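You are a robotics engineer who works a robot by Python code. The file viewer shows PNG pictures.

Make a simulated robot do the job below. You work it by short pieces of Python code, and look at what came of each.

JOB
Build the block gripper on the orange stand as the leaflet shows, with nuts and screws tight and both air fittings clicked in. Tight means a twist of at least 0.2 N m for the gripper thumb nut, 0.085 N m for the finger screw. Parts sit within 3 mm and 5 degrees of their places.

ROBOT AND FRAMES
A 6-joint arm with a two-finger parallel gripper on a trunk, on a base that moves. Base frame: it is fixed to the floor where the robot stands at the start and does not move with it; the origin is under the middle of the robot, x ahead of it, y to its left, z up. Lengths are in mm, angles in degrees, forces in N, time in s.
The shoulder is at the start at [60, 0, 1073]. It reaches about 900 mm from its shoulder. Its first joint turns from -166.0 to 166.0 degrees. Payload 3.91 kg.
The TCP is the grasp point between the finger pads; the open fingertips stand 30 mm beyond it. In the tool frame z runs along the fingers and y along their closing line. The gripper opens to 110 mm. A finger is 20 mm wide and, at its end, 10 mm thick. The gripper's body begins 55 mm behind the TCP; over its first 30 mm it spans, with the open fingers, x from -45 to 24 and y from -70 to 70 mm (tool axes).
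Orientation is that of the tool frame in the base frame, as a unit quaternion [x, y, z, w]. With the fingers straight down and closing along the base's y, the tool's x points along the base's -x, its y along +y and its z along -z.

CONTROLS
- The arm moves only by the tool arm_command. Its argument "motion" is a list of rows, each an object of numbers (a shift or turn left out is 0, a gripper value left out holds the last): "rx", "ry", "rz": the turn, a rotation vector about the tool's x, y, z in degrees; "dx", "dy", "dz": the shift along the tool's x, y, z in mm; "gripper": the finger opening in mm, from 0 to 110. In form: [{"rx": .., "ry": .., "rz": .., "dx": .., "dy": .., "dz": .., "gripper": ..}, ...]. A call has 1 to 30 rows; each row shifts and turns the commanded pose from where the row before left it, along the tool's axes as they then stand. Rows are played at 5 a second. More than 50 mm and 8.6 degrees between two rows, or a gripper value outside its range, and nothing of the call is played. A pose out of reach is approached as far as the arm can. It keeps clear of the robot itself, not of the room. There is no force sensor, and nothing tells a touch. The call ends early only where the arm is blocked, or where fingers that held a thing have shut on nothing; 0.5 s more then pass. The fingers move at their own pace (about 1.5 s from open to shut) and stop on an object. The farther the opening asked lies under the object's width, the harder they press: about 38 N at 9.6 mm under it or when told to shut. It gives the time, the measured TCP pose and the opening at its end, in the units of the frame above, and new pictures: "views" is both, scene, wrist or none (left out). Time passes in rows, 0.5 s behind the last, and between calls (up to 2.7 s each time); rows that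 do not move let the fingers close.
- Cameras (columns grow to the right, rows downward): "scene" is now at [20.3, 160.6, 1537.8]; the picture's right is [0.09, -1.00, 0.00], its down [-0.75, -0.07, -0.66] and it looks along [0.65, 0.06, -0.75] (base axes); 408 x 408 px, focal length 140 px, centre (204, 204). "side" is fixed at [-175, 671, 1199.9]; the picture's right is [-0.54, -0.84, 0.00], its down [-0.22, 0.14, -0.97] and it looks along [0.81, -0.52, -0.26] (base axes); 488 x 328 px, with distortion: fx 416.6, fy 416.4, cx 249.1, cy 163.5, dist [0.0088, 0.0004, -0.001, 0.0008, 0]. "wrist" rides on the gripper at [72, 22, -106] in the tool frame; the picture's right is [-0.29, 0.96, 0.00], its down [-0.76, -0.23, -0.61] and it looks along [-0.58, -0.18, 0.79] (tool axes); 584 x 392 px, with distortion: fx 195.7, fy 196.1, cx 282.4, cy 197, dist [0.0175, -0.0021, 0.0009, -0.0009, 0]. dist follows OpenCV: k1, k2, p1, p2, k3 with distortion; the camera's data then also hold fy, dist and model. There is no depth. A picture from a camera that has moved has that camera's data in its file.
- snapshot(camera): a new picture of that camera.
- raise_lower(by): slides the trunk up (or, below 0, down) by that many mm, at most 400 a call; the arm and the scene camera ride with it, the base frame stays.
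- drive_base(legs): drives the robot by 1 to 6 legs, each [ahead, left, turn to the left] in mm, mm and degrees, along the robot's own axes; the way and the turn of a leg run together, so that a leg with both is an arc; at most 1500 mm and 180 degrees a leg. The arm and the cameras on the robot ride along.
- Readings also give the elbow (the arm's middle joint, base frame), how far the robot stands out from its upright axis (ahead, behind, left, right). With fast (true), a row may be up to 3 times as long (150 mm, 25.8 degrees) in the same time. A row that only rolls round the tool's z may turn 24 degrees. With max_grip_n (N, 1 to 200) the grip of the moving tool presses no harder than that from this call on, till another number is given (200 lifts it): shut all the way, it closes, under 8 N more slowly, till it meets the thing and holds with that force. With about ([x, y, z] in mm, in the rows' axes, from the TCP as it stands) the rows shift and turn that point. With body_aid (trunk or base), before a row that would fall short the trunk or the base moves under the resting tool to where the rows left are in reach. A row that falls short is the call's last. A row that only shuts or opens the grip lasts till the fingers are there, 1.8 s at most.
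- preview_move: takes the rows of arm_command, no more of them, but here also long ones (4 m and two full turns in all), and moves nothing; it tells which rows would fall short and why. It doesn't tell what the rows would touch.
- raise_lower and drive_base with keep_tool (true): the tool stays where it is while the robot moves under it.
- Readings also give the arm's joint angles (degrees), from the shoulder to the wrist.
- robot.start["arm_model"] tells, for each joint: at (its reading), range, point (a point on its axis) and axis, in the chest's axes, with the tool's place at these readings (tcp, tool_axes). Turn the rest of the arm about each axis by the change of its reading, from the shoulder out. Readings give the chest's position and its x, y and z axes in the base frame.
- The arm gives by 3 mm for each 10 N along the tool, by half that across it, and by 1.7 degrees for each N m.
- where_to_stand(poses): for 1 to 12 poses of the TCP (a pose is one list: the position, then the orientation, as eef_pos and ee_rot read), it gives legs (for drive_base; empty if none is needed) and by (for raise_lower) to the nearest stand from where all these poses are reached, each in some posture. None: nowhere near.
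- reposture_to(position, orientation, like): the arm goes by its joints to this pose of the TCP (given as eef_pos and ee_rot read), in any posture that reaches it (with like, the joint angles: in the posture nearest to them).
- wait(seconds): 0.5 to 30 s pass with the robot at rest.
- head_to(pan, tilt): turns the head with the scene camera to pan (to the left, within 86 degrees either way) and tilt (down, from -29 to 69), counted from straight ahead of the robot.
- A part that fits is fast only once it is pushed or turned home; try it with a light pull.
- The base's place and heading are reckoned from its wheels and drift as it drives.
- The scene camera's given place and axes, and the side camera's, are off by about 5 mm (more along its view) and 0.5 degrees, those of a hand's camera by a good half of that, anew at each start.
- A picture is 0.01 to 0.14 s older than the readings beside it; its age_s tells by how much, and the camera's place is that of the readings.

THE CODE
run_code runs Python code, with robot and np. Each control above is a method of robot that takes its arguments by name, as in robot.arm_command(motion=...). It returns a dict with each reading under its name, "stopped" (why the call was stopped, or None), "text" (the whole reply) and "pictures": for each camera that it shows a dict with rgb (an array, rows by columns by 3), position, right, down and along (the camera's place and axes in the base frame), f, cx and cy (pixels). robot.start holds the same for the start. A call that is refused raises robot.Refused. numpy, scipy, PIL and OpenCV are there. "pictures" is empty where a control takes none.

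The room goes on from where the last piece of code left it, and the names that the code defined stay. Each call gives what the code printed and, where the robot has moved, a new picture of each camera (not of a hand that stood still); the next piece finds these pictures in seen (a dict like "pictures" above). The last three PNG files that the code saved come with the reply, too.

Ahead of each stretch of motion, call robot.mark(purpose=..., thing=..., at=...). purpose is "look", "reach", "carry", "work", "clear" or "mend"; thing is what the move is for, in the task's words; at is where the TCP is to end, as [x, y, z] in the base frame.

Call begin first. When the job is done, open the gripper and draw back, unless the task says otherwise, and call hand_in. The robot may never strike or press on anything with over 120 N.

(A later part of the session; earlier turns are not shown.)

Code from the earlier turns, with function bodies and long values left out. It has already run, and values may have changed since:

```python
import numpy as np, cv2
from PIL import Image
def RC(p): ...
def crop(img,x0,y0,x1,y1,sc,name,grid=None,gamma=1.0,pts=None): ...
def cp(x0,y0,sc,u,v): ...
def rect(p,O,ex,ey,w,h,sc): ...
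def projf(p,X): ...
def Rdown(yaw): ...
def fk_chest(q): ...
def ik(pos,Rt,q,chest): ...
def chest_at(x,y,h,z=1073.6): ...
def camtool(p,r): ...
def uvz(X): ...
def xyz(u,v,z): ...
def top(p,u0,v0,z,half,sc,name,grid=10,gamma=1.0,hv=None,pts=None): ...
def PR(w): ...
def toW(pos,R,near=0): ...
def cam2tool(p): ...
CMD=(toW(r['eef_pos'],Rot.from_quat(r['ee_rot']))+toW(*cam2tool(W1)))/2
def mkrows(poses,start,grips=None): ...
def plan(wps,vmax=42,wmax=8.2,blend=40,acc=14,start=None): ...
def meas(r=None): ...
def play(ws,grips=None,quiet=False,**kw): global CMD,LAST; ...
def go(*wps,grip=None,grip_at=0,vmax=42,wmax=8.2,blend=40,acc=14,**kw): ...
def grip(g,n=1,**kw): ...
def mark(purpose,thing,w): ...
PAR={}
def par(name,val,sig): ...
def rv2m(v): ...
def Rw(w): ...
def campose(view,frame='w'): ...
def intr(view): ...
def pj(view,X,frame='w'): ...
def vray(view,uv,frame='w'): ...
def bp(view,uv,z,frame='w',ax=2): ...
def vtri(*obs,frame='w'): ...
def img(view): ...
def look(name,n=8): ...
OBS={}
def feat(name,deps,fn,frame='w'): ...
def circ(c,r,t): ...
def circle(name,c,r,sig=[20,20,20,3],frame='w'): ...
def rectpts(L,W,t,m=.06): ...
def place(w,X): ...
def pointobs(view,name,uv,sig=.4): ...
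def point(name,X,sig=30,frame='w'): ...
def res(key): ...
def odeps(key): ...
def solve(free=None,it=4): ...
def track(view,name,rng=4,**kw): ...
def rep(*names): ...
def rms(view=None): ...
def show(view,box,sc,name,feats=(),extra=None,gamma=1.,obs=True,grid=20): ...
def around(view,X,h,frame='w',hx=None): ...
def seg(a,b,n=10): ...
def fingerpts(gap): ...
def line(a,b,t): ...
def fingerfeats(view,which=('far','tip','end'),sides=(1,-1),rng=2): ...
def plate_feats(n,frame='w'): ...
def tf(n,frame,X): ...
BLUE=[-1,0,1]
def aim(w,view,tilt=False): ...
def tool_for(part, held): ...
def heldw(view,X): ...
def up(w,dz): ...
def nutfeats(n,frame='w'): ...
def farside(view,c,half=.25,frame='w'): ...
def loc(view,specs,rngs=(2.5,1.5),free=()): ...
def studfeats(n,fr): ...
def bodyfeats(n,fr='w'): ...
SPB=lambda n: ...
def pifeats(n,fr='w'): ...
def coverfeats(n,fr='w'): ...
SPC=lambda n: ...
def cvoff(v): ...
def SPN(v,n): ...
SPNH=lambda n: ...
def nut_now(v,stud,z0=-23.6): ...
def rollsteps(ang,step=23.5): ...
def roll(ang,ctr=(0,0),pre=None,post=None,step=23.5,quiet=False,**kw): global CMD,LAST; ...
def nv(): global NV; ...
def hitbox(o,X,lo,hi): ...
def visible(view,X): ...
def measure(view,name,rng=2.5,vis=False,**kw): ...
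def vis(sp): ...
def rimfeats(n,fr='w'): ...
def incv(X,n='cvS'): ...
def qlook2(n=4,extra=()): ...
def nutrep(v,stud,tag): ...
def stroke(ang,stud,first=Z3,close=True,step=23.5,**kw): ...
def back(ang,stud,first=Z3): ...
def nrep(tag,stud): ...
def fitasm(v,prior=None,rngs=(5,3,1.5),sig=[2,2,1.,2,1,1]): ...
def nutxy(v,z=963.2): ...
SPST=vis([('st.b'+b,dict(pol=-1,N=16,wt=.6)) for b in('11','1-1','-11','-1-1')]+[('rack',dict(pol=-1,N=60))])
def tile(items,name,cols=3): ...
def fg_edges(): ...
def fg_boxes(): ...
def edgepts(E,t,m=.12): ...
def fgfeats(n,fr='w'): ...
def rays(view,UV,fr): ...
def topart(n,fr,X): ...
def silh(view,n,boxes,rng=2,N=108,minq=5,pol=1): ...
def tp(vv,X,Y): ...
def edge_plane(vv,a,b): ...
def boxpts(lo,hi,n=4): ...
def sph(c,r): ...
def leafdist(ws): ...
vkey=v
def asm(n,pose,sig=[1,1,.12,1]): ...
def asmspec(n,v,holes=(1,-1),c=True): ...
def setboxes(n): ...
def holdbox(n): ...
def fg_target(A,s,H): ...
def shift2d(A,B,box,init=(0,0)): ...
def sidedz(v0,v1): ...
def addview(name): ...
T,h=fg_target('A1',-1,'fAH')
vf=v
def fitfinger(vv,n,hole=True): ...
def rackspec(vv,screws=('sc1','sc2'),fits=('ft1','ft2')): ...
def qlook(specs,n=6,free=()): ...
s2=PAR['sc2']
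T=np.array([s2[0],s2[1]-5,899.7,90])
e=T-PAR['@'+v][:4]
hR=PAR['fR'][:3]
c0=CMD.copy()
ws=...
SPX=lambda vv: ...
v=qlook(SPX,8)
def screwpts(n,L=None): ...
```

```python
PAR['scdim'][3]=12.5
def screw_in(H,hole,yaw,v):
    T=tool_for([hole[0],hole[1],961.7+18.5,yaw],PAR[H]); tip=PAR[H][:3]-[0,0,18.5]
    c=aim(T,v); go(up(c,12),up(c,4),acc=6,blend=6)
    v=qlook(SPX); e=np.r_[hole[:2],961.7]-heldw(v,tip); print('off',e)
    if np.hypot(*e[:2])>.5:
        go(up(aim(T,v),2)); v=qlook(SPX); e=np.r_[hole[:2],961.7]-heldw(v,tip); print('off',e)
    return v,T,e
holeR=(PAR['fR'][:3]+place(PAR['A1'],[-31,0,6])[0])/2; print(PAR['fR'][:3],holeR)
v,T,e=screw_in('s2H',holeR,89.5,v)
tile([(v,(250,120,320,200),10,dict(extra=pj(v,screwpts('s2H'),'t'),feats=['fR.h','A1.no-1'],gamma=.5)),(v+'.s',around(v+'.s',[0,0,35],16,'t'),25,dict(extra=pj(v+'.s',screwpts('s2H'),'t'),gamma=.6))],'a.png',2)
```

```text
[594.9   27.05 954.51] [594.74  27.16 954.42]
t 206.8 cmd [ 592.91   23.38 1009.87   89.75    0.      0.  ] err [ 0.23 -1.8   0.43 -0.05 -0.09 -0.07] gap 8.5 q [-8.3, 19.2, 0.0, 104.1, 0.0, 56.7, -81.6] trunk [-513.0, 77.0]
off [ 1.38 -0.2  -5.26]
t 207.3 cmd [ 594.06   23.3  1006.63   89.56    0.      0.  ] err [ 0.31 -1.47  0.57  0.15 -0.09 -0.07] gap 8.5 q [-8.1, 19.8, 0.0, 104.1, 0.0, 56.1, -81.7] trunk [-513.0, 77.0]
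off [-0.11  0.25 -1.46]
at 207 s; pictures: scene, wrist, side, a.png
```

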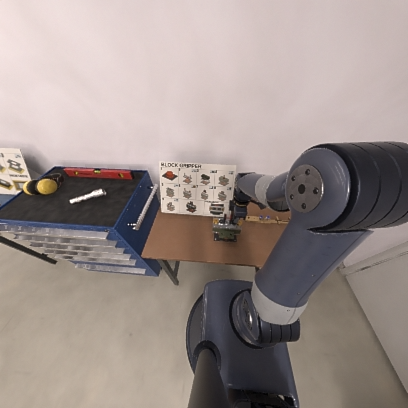

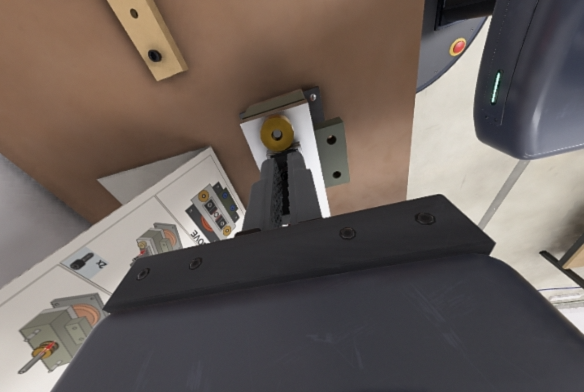

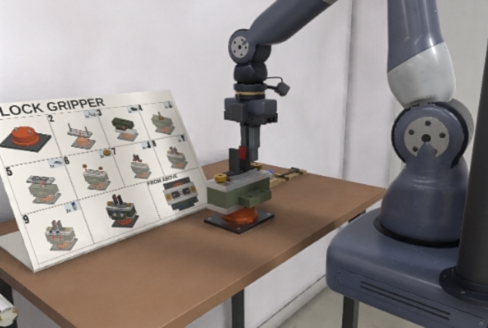

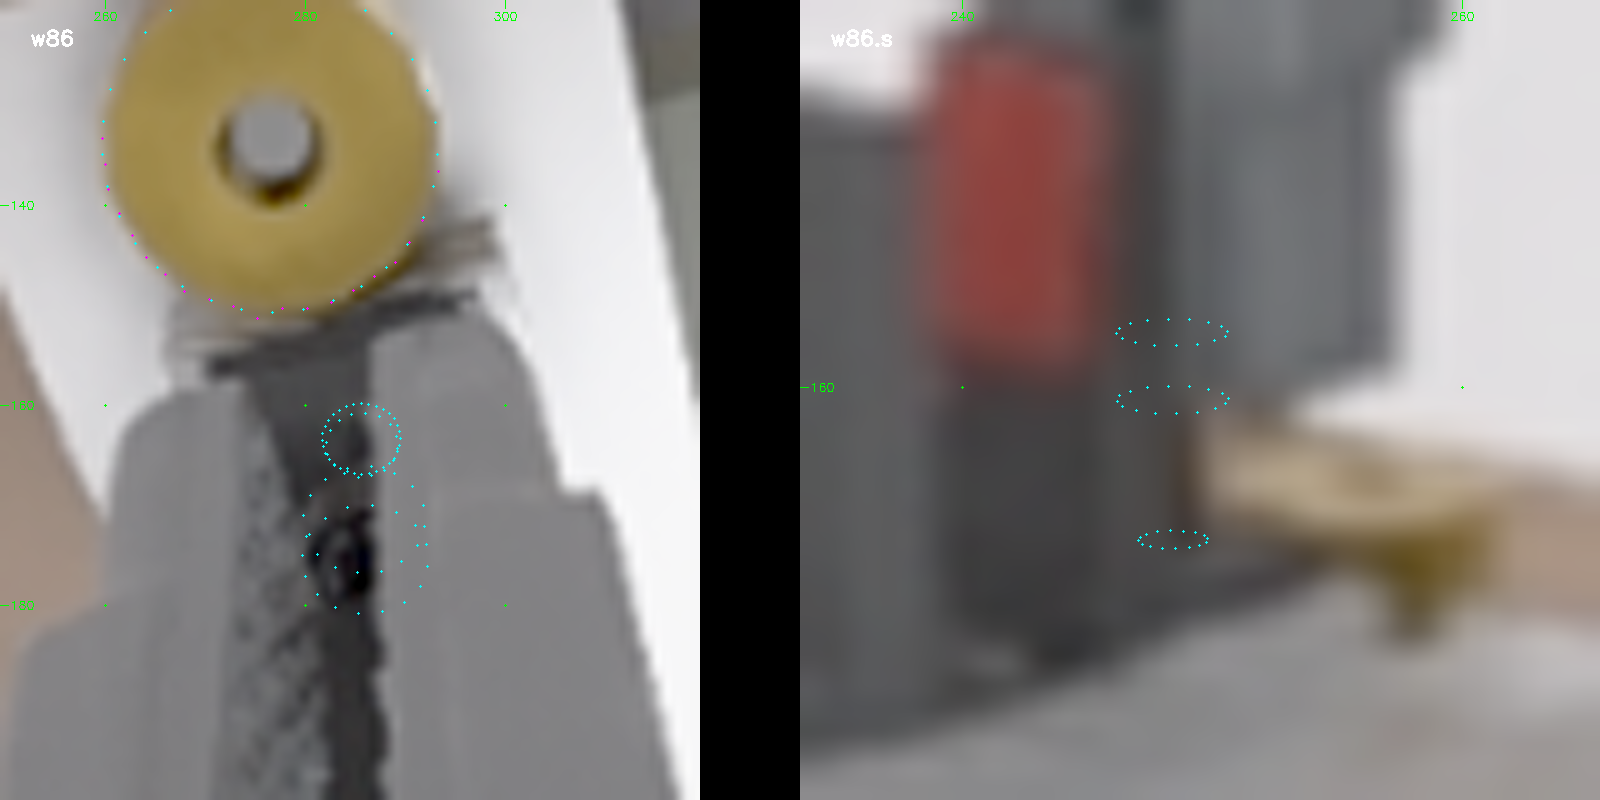

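```python
c=aim(T,v); go(up(c,-4.5),vmax=2.5,acc=2)
v=qlook(SPX); d=PAR['@'+v][:4]-T; print('depth',d)
if d[2]<-3:
    c=aim(T,v); c[2]=CMD[2]+4.5-(d[2]+4.5)*.5; go(up(c,-10.3),vmax=2.5,acc=2)
    v=qlook(SPX); d=PAR['@'+v][:4]-T; print('depth',d,heldw(v,PAR['s2H'][:3]))
tile([(v,(250,120,320,200),10,dict(extra=pj(v,screwpts('s2H'),'t'),feats=['fR.h','A1.no-1'],gamma=.5)),(v+'.s',around(v+'.s',[0,0,35],16,'t'),25,dict(extra=pj(v+'.s',screwpts('s2H'),'t'),gamma=.6))],'a.png',2)
```

```text
t 208.1 cmd [ 593.71   23.7  1000.69   89.37    0.      0.  ] err [-0.3  -0.94  1.41 -0.24  0.    0.  ] gap 8.5 q [-8.2, 20.3, 0.0, 104.7, 0.0, 55.0, -81.1] trunk [-513.0, 77.0]
depth [-0.28 -0.07 -3.9  -0.35]
t 208.9 cmd [594.    23.77 994.59  89.72   0.     0.  ] err [-0.18 -0.4   3.91 -0.01  0.09  0.07] gap 8.5 q [-8.4, 20.8, 0.0, 104.8, -0.1, 54.4, -81.4] trunk [-513.0, 77.0]
depth [-0.07 -0.05 -7.01  0.15] [594.6   27.15 973.2 ]
at 209 s; pictures: scene, wrist, side, a.png
```

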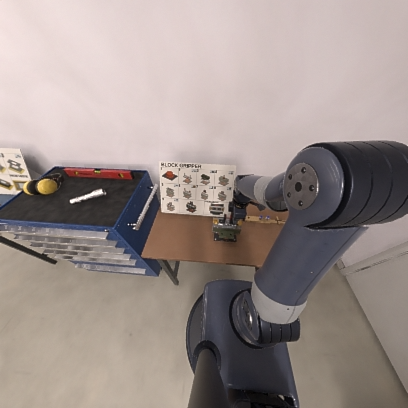

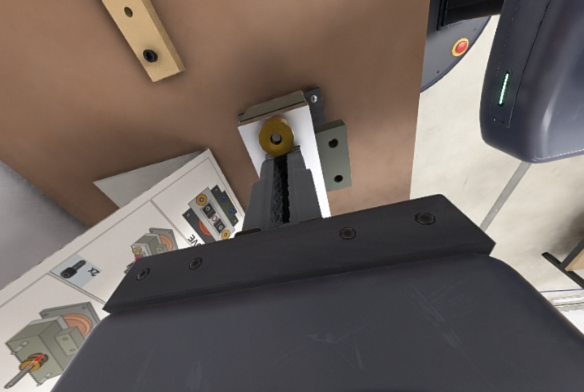

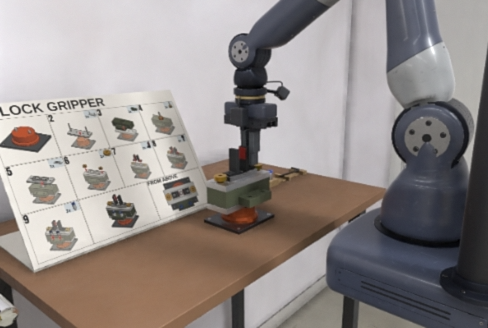

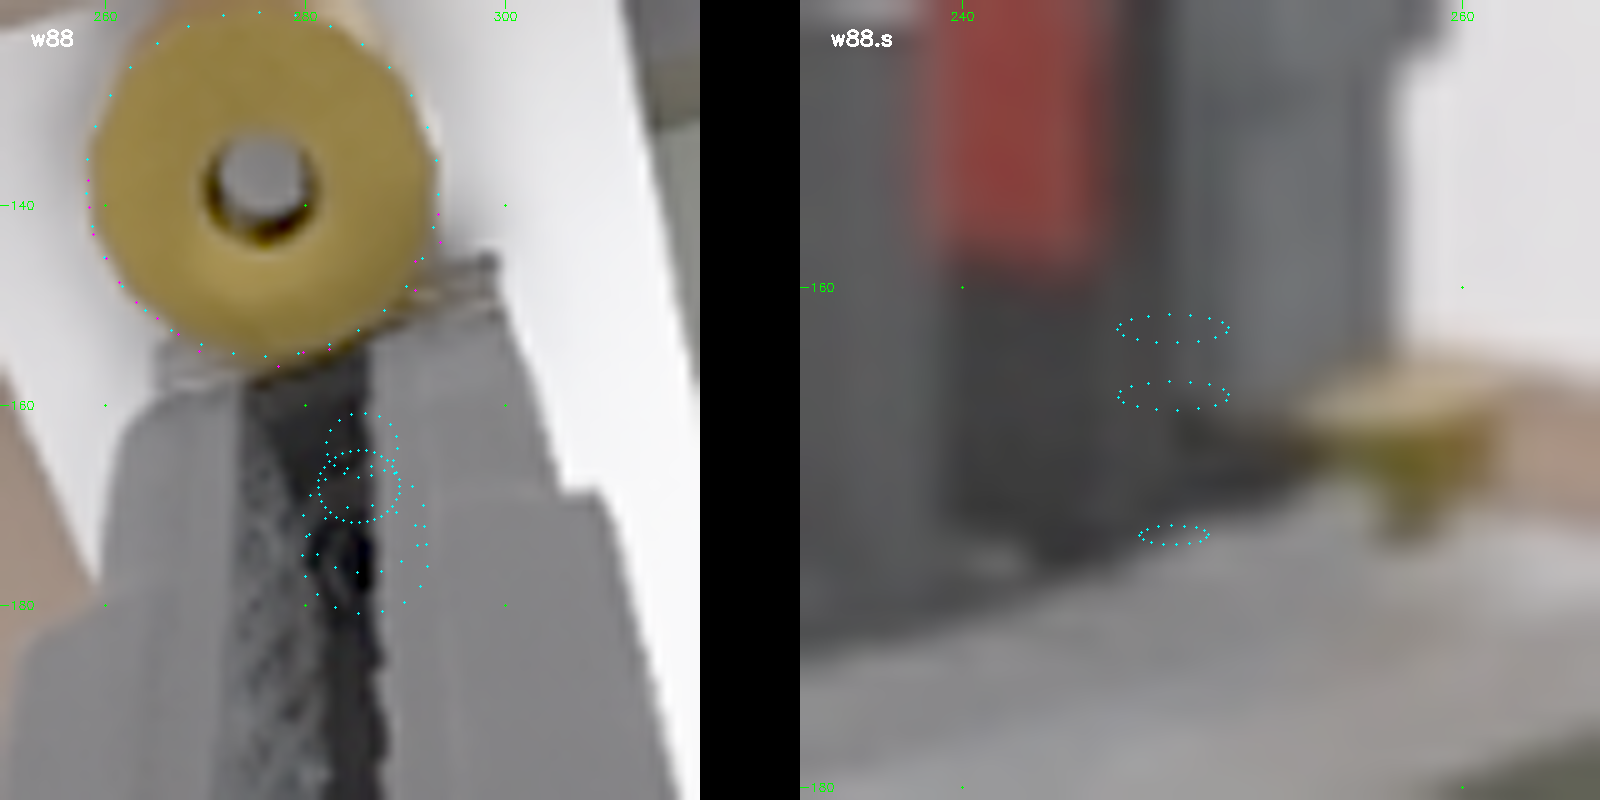

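```python
mark('work','finger screw',CMD)
roll(22,ctr=(5.6,0),step=8)
mark('clear','finger screw',up(CMD,14))
c0=CMD.copy()
play([c0+[0,0,3,0,0,0],c0+[0,-1,5,4,0,0],c0+[0,-2,12,10,0,0],c0+[0,-2,16,14,0,0]],[24,None,None,None])
v=qlook(SPX,12)
circle('sR',[*holeR[:2],973.2],4.8,[2,2,.5,.1]); vsR=v
tile([(v,around(v,PAR['sR'][:3],20),20,dict(feats=['sR','fR.h'],gamma=.45)),(v+'.s',around(v+'.s',PAR['sR'][:3],16),25,dict(feats=['sR'],gamma=.6))],'a.png',2)
```

```text
t 210.1 cmd [591.9   24.18 994.59  67.72   0.     0.  ] err [-0.58 -1.39  4.31 -0.12  0.24  0.09] gap 8.5 q [-8.5, 20.5, 0.0, 105.2, -0.2, 54.3, -59.0]
t 211.2 cmd [ 591.9    22.18 1010.59   81.72    0.      0.  ] err [-1.06 -1.54  2.91  0.08  0.25  0.06] gap 24.3 q [-8.1, 18.9, 0.0, 104.3, -0.3, 56.8, -73.7] trunk [-513.0, 77.0]
at 211 s; pictures: scene, wrist, side, a.png
```

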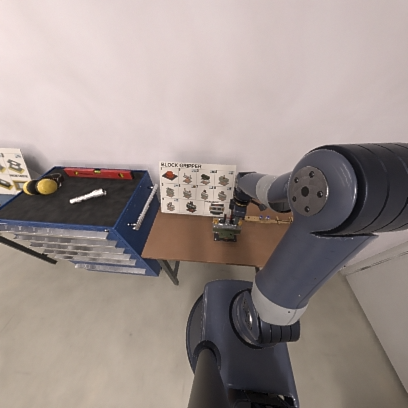

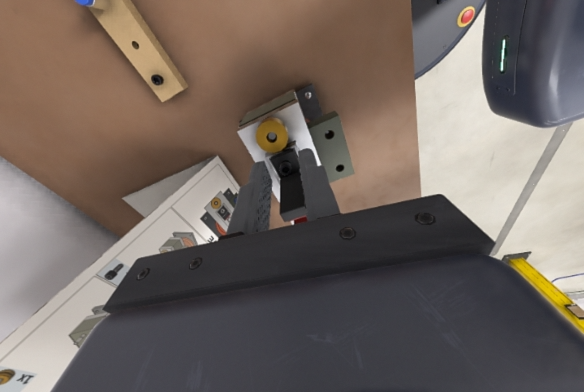

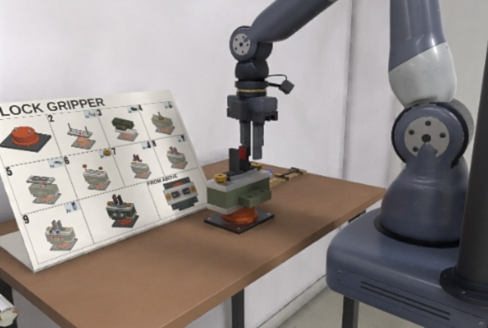

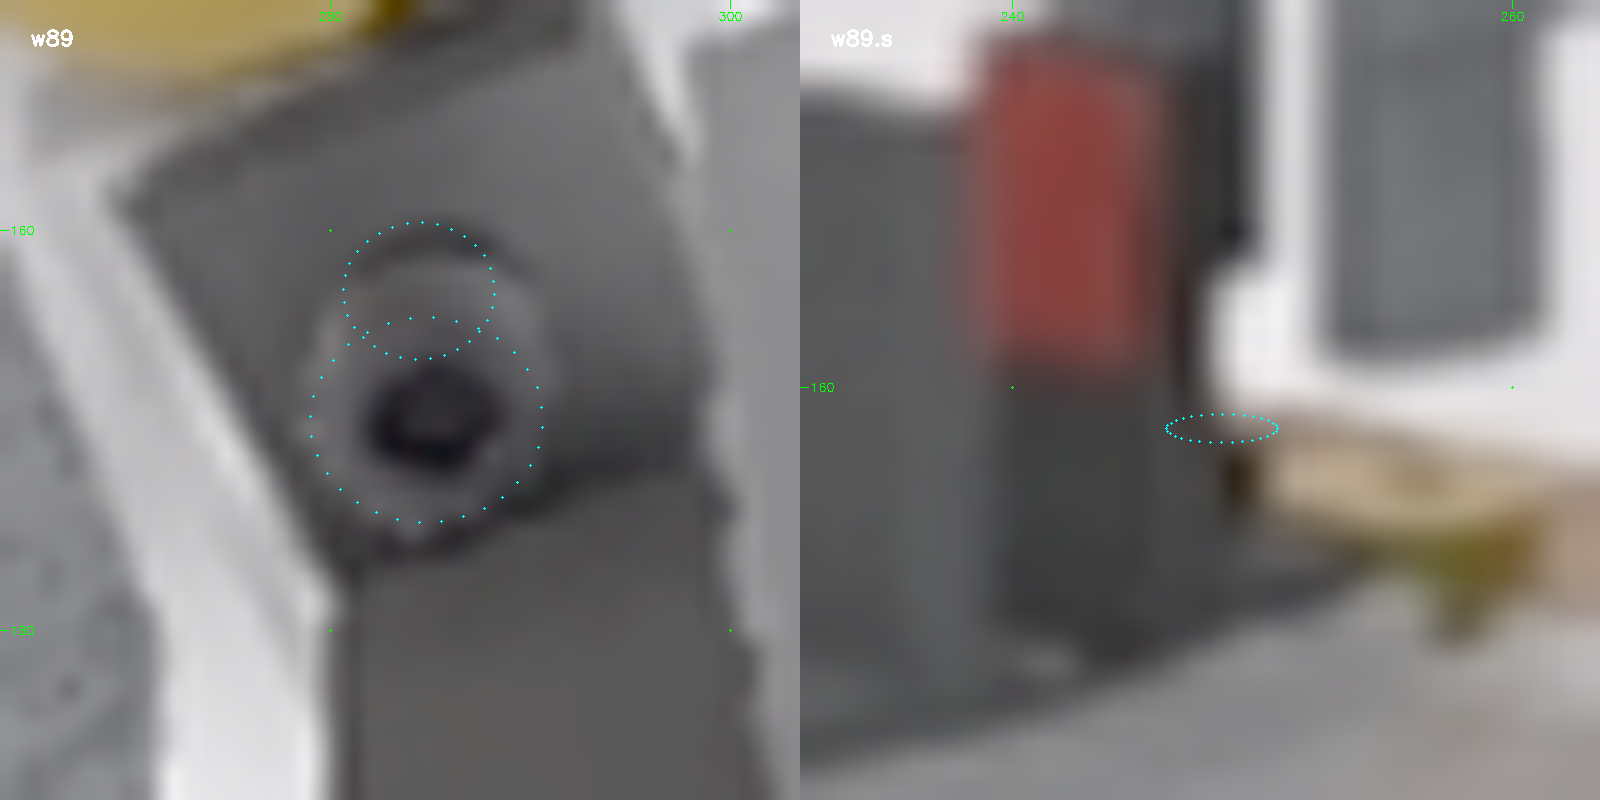

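```python
s1=PAR['sc1']; T=np.array([s1[0]-5.3,s1[1],899.4,0]); mark('reach','second finger screw',T)
wp=[[605,-10,1030,72],[T[0]-1,T[1]+1,990,8],[T[0]-.5,T[1]+1,950,0],[T[0]-.5,T[1]+1,910,0]]; print(leafdist(plan(wp)))
go(*wp,acc=12,blend=30)
v=qlook(lambda vv:rackspec(vv,('sc1',))); print(T-PAR['@'+v][:4])
go(aim(T,v),grip=18,acc=5)
v=qlook(lambda vv:rackspec(vv,('sc1',))); e=T-PAR['@'+v][:4]; print(e); v0=v
if np.abs(e[:3]).max()<2.5:
    c=CMD.copy(); c[:3]+=e[:3]*.7
    play([c,c],[None,0],max_grip_n=25)
    vg=v=qlook(lambda vv:rackspec(vv,())); print(T-PAR['@'+v][:4])
tile([(v0,(260,145,310,205),12,dict(feats=['sc1'],gamma=.5)),(v,(260,145,310,205),12,dict(feats=['sc1'],gamma=.5))],'a.png',2)
```

```text
63.89732702091047
t 214.4 cmd [690.07 -76.14 910.     0.     0.     0.  ] err [-1.53 -0.01  0.4  -0.09  0.02  0.11] gap 24.3 q [6.0, 42.0, 0.0, 90.1, -0.1, 47.9, -6.0] trunk [-513.0, 77.0]
[  1.23  -0.45 -10.82  -0.11]
t 215.5 cmd [691.3  -76.59 899.18  -0.11   0.     0.  ] err [-0.87 -1.21  0.92  0.01  0.04  0.23] gap 18.2 q [6.1, 43.4, 0.0, 89.8, -0.2, 46.7, -6.1] trunk [-513.0, 77.0]
[-0.72  0.94 -0.52 -0.14]
t 216.5 cmd [690.8  -75.93 898.82  -0.11   0.     0.  ] err [-0.47 -1.52  1.58  0.01  0.15  0.21] gap 9.1 q [6.0, 43.4, 0.0, 89.9, -0.3, 46.8, -5.9] trunk [-513.0, 77.0]
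[ 0.12  0.24 -0.52 -0.15]
at 217 s; pictures: scene, wrist, side, a.png
```

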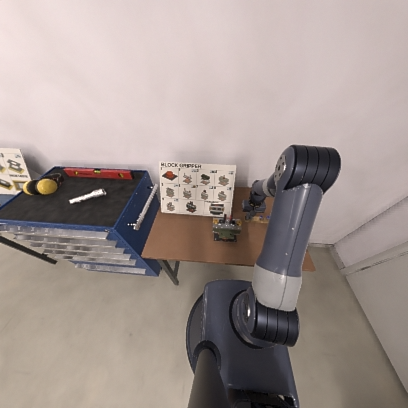

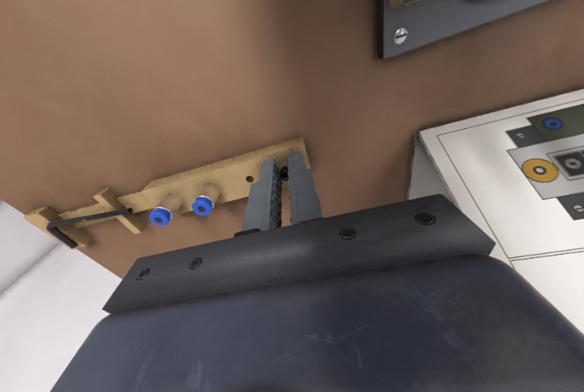

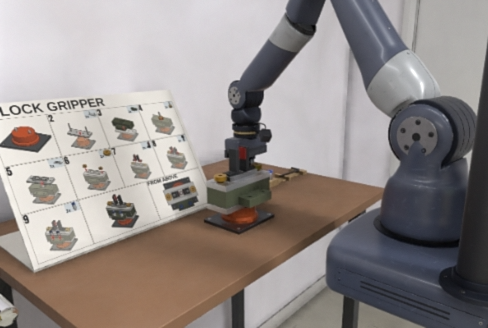

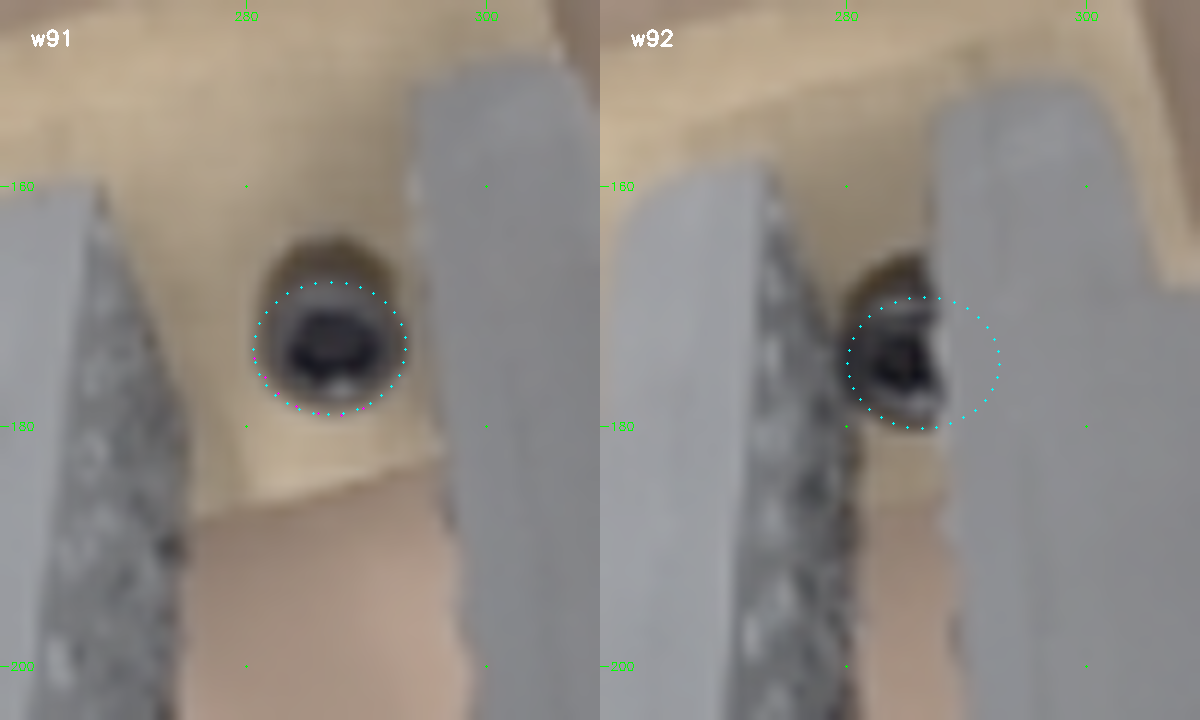

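```python
par('s1H',[5.4,0,-26.2,0,0,0],[.5,.1,.4,.01,3,1])
hL=PAR['fL'][:3]; mark('carry','second finger screw',[hL[0],hL[1]+5.4,999]); c0=CMD.copy()
ws=np.vstack([[c0+[0,0,3,0,0,0],c0+[0,0,9,0,0,0]],plan([c0+[0,0,70,-4,0,0],[635,35,1075,-60],[597,96,1066,-90.5],[594.5,96,1050,-90.5]],acc=11,vmax=36,blend=30,start=c0+[0,0,9,0,0,0])]); print(leafdist(ws))
play(ws)
v=qlook(SPX,10,free=['A1']); fitfinger(v,'fL'); rep('fL','A1'); print(incv(PAR['fL'][:3],'A1'))
tile([(v,(255,120,315,190),12,dict(extra=pj(v,screwpts('s1H'),'t'),feats=['fL.h','fL.e'],gamma=.5)),(v+'.s',around(v+'.s',[0,0,35],16,'t'),25,dict(extra=pj(v+'.s',screwpts('s1H'),'t'),gamma=.8))],'a.png',2)
```

```text
60.36050888147964
t 220.4 cmd [ 594.5   96.  1050.   -90.5    0.     0. ] err [ 0.8  -0.89  1.4  -0.21 -0.02 -0.16] gap 9.1 q [-19.4, 18.1, 0.0, 97.5, -0.2, 64.4, 110.0] trunk [-513.0, 77.0]
fL [595.43  90.01 954.66 -92.12] +- [0.08 0.13 0.29 0.57]
A1 [594.83  58.29 948.31  89.51] +- [0.01 0.02 0.04 0.02]
[31.73 -0.33  6.36]
at 220 s; pictures: scene, wrist, side, a.png
```

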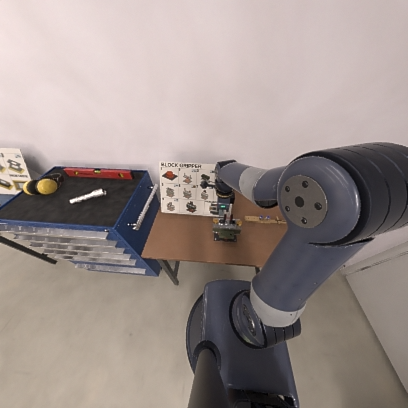

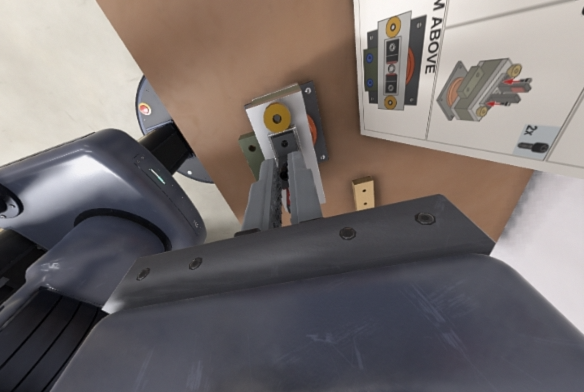

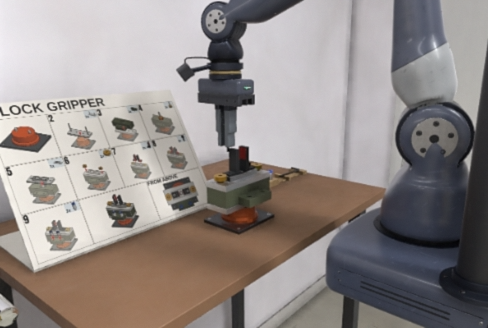

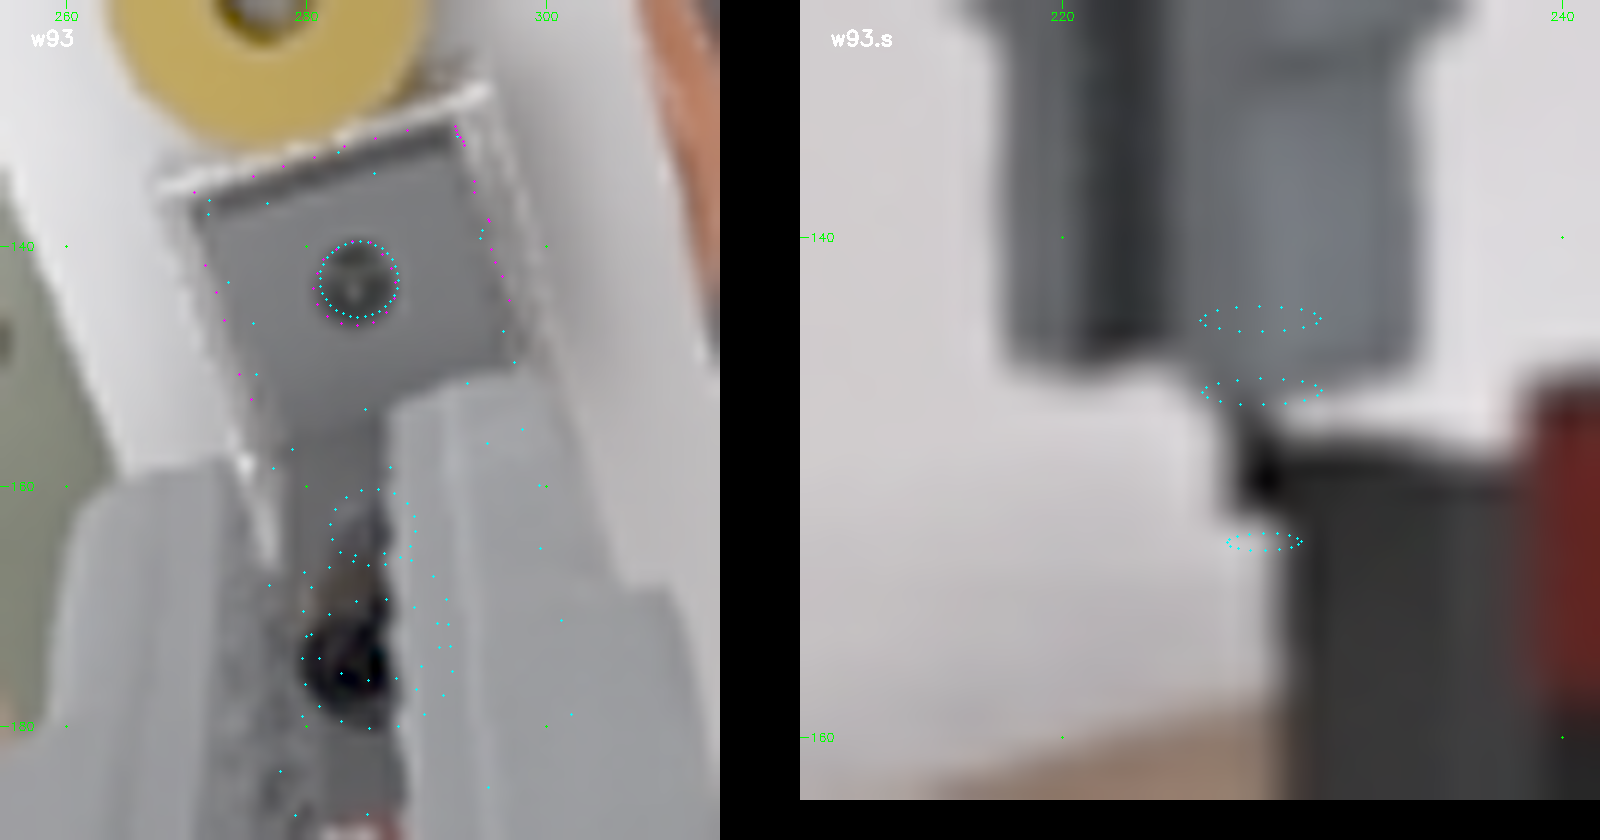

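```python
hx=bp(v,(284.25,143.1),961.8); ht=place(PAR['A1'],[31,0,6])[0]; print(hx,ht); holeL=hx*.7+ht*.3
PAR['fL'][:2]=hx[:2]; PAR['fL'][3]=-91
v,T,e=screw_in('s1H',holeL,-90.5,v)
if np.hypot(*e[:2])<.75:
    c=aim(T,v); go(up(c,-4.5),vmax=2.5,acc=2)
    v=qlook(SPX); d=PAR['@'+v][:4]-T; print('depth',d)
    if d[2]<-3.2:
        c=aim(T,v); c[2]=CMD[2]+4.5-(d[2]+4.5)*.5; go(up(c,-10.),vmax=2.5,acc=2)
        v=qlook(SPX); d=PAR['@'+v][:4]-T; print('depth',d,heldw(v,PAR['s1H'][:3]))
tile([(v,(250,120,320,200),10,dict(extra=pj(v,screwpts('s1H'),'t'),feats=['fL.h','A1.no1'],gamma=.5)),(v+'.s',around(v+'.s',[0,0,35],16,'t'),25,dict(extra=pj(v+'.s',screwpts('s1H'),'t'),gamma=.6))],'a.png',2)
```

```text
[595.16  89.73 961.8 ] [595.09  89.28 954.31]
t 221.6 cmd [ 593.94   95.92 1010.24  -90.36    0.      0.  ] err [-0.94 -1.44  1.86 -0.35 -0.09 -0.07] gap 9.1 q [-19.3, 21.6, 0.0, 100.8, -0.1, 57.6, 109.9] trunk [-513.0, 77.0]
off [ 0.61  0.62 -4.61]
t 222.3 cmd [ 594.57   96.42 1007.64  -90.31    0.      0.  ] err [ 0.78 -0.8   1.06 -0.39 -0.02 -0.16] gap 9.1 q [-19.3, 22.0, 0.0, 100.8, -0.1, 57.2, 109.9] trunk [-513.0, 77.0]
off [-0.45  0.18 -2.28]
t 223.3 cmd [ 594.17   96.5  1000.87  -90.29    0.      0.  ] err [-1.17  0.29  0.73 -0.41 -0.02 -0.16] gap 9.1 q [-19.5, 22.6, 0.0, 101.5, -0.1, 55.9, 110.1] trunk [-513.0, 77.0]
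depth [-0.63  0.35 -4.39 -0.02]
t 224.1 cmd [594.8   96.15 995.32 -90.28   0.     0.  ] err [-0.51 -1.55  2.38 -0.43 -0.18 -0.14] gap 9.1 q [-19.4, 23.2, 0.0, 101.5, -0.2, 55.3, 110.0] trunk [-513.0, 77.0]
depth [-0.05 -0.56 -9.08 -0.04] [595.07  88.97 971.14]
at 224 s; pictures: scene, wrist, side, a.png
```

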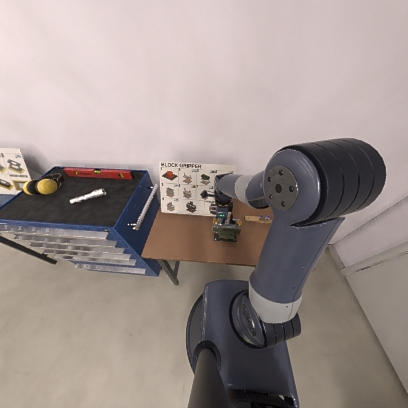

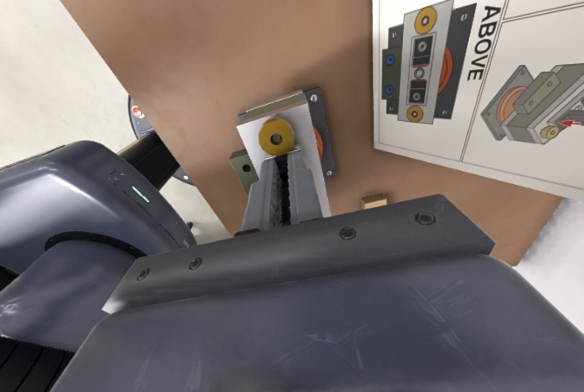

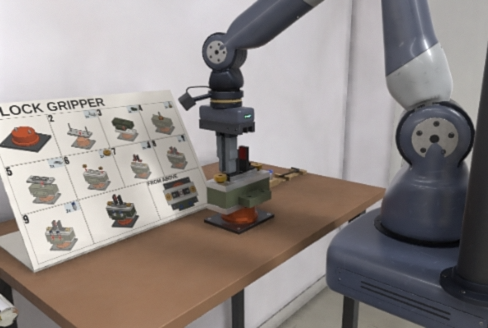

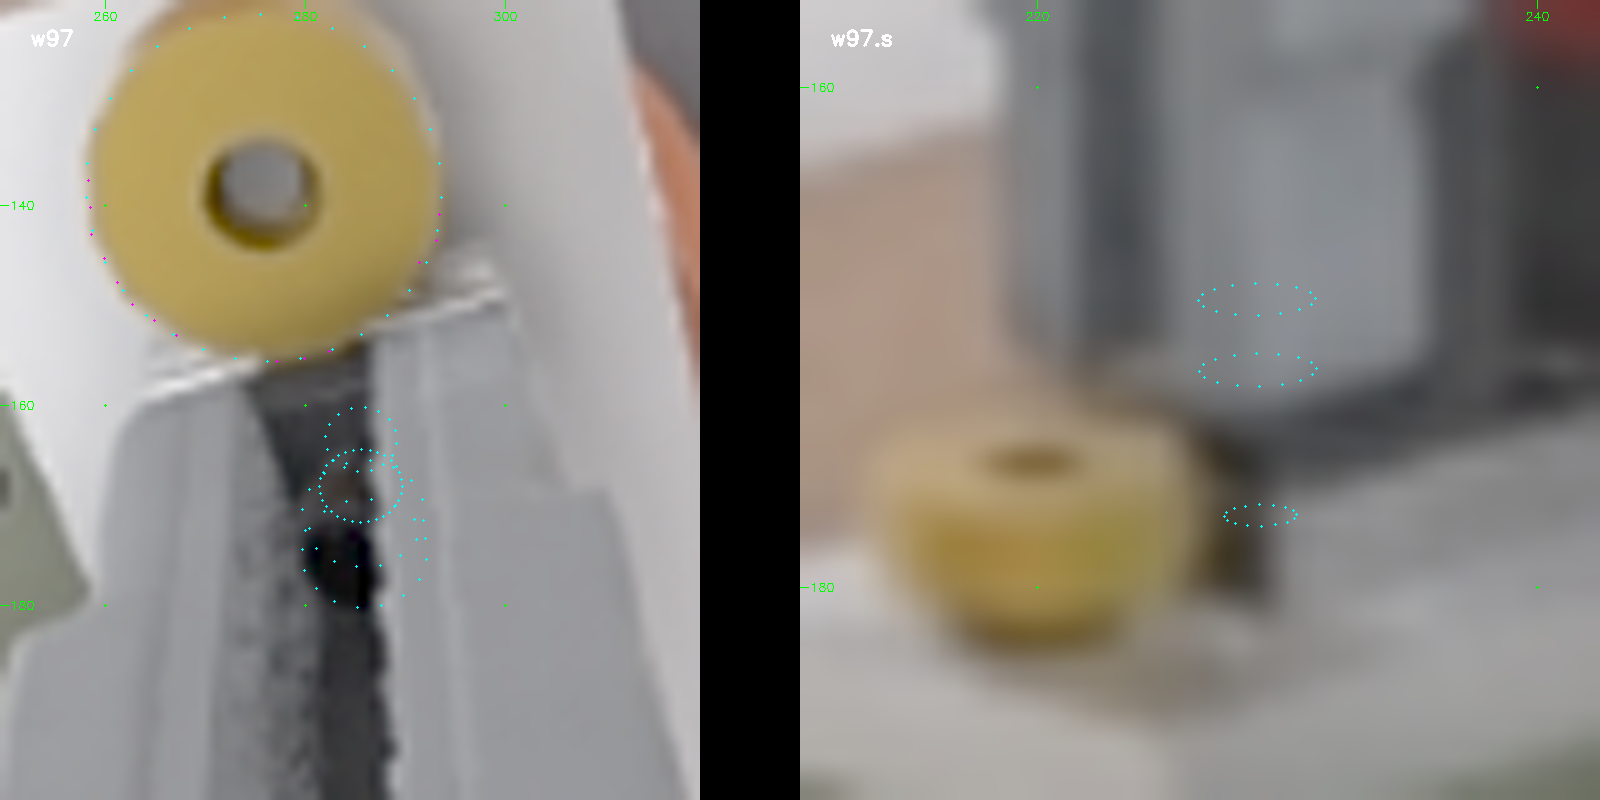

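```python
mark('work','second finger screw',CMD)
roll(21,ctr=(5.4,0),step=8,pre=[(np.array([0,.3,-1.8]),None)])
v=qlook(SPX); print(heldw(v,PAR['s1H'][:3]),PAR['@'+v]-CMD)
mark('clear','second finger screw',up(CMD,16))
c0=CMD.copy()
play([c0+[0,0,3,0,0,0],c0+[0,1,5,4,0,0],c0+[0,2,12,10,0,0],c0+[0,3,20,14,0,0]],[24,None,None,None])
v=qlook(SPX,12)
circle('sL',[*holeL[:2],971.1],4.8,[2,2,.5,.1]); vsL=v
tile([(v,around(v,PAR['sL'][:3],20),20,dict(feats=['sL','fL.h'],gamma=.45)),(v+'.s',around(v+'.s',PAR['sL'][:3],16),25,dict(feats=['sL'],gamma=.6))],'a.png',2)
tile([('w2',(115,80,215,170),8,dict(gamma=.6,grid=10)),(vkey,(435,135,565,215),6,dict(gamma=.6,grid=10)),('w91',(15,175,145,260),6,dict(gamma=.6,grid=10)),('w21',(30,100,130,190),8,dict(gamma=.6,grid=10))],'b.png',2)
```

```text
t 225.5 cmd [ 596.74   96.08  993.52 -111.28    0.      0.  ] err [-1.49 -2.11  4.18  0.09 -0.56 -0.1 ] gap 9.1 q [-19.4, 23.6, 0.0, 101.0, -0.5, 55.7, 130.8]
[594.9   89.03 970.98] [ 0.18 -1.82  3.62  0.19 -0.44 -0.01]
t 226.6 cmd [ 596.74   99.08 1013.52  -97.28    0.      0.  ] err [-0.86 -0.16  1.68 -0.12 -0.09 -0.07] gap 24.1 q [-20.0, 21.7, 0.0, 100.0, -0.3, 58.3, 117.4] trunk [-513.0, 77.0]
at 227 s; pictures: scene, wrist, side, a.png, b.png
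```

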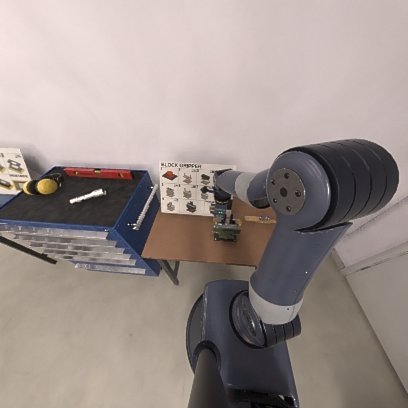

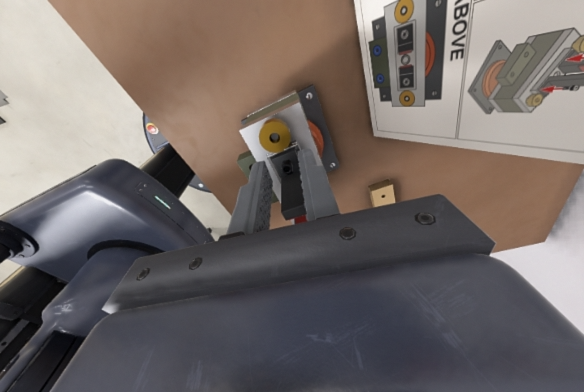

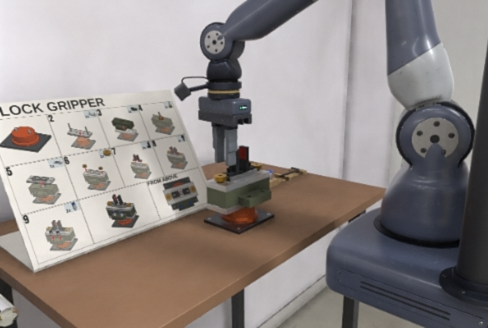

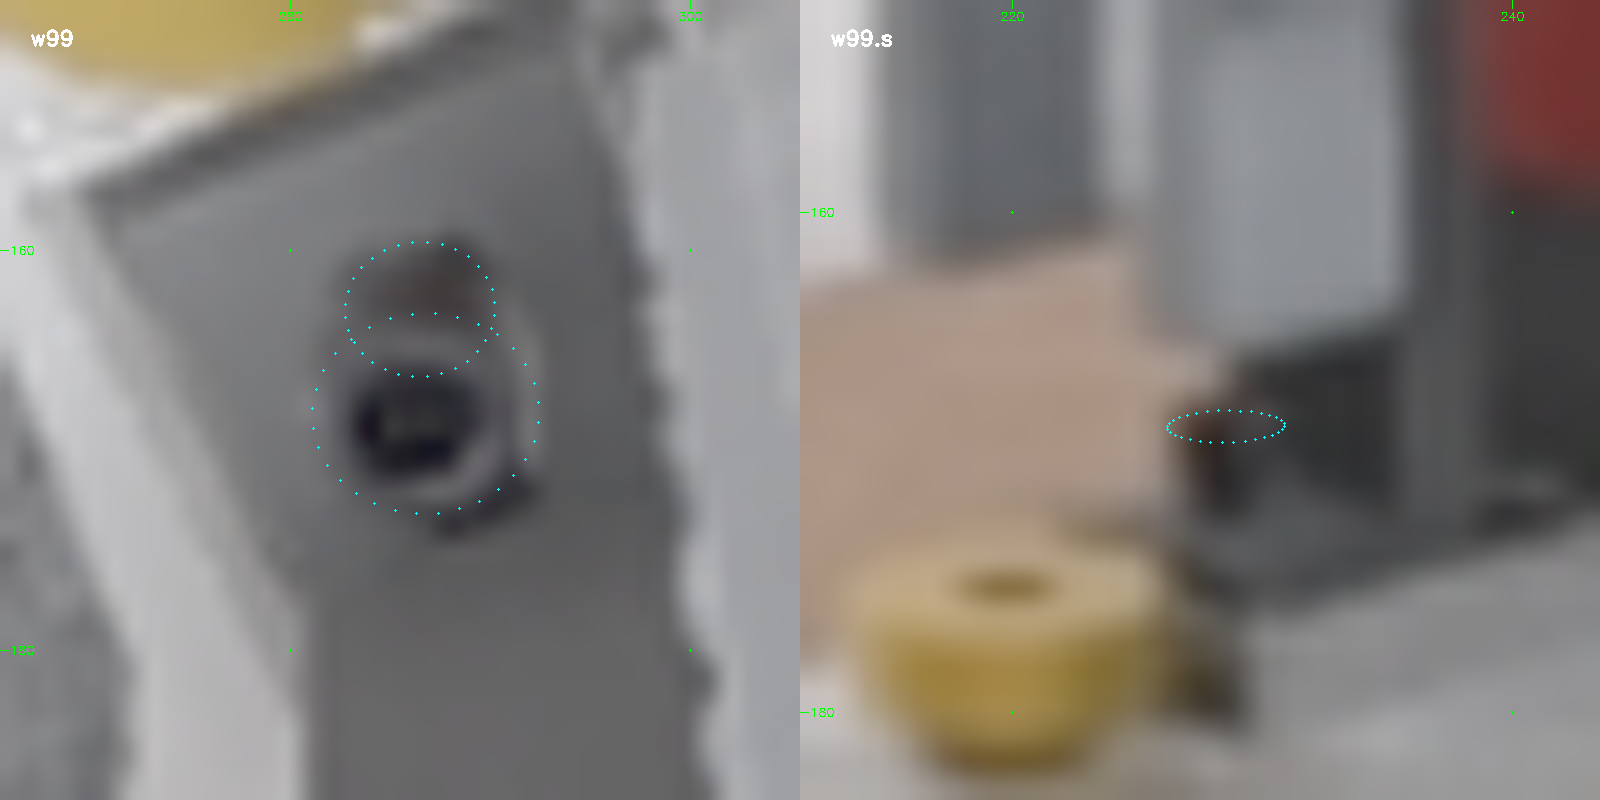

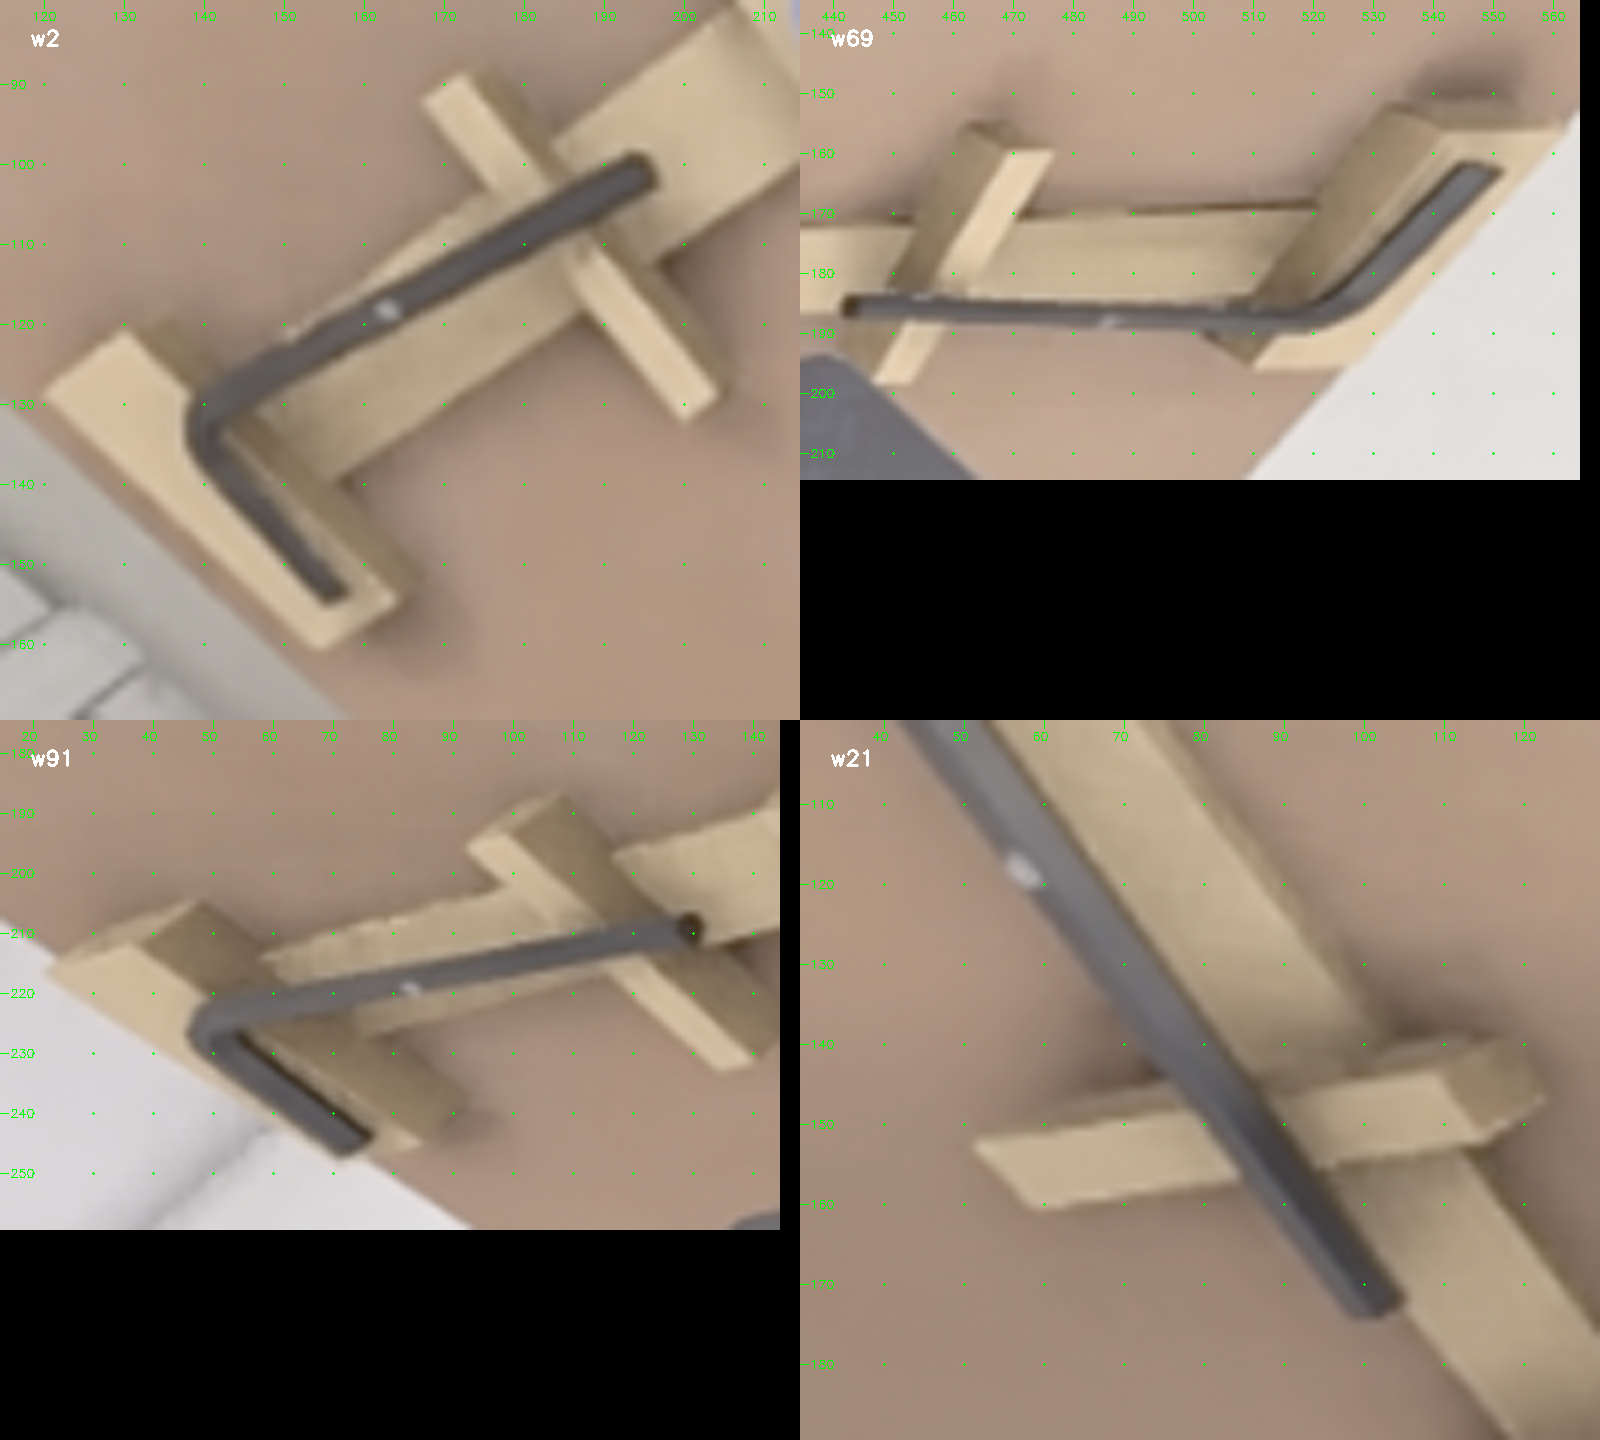

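```python
Xk=np.array([697,-280,866.])
tile([(n,around(n,Xk,60),6,{}) for n in ['w2','w69','w91','w21']],'key.png',2)
Image.fromarray(img('w99')).resize((1168,784)).save('cur.png')
Image.fromarray(img('w99.s')).resize((976,656)).save('curs.png')
```

```text
at 227 s; pictures: key.png, cur.png, curs.png
```

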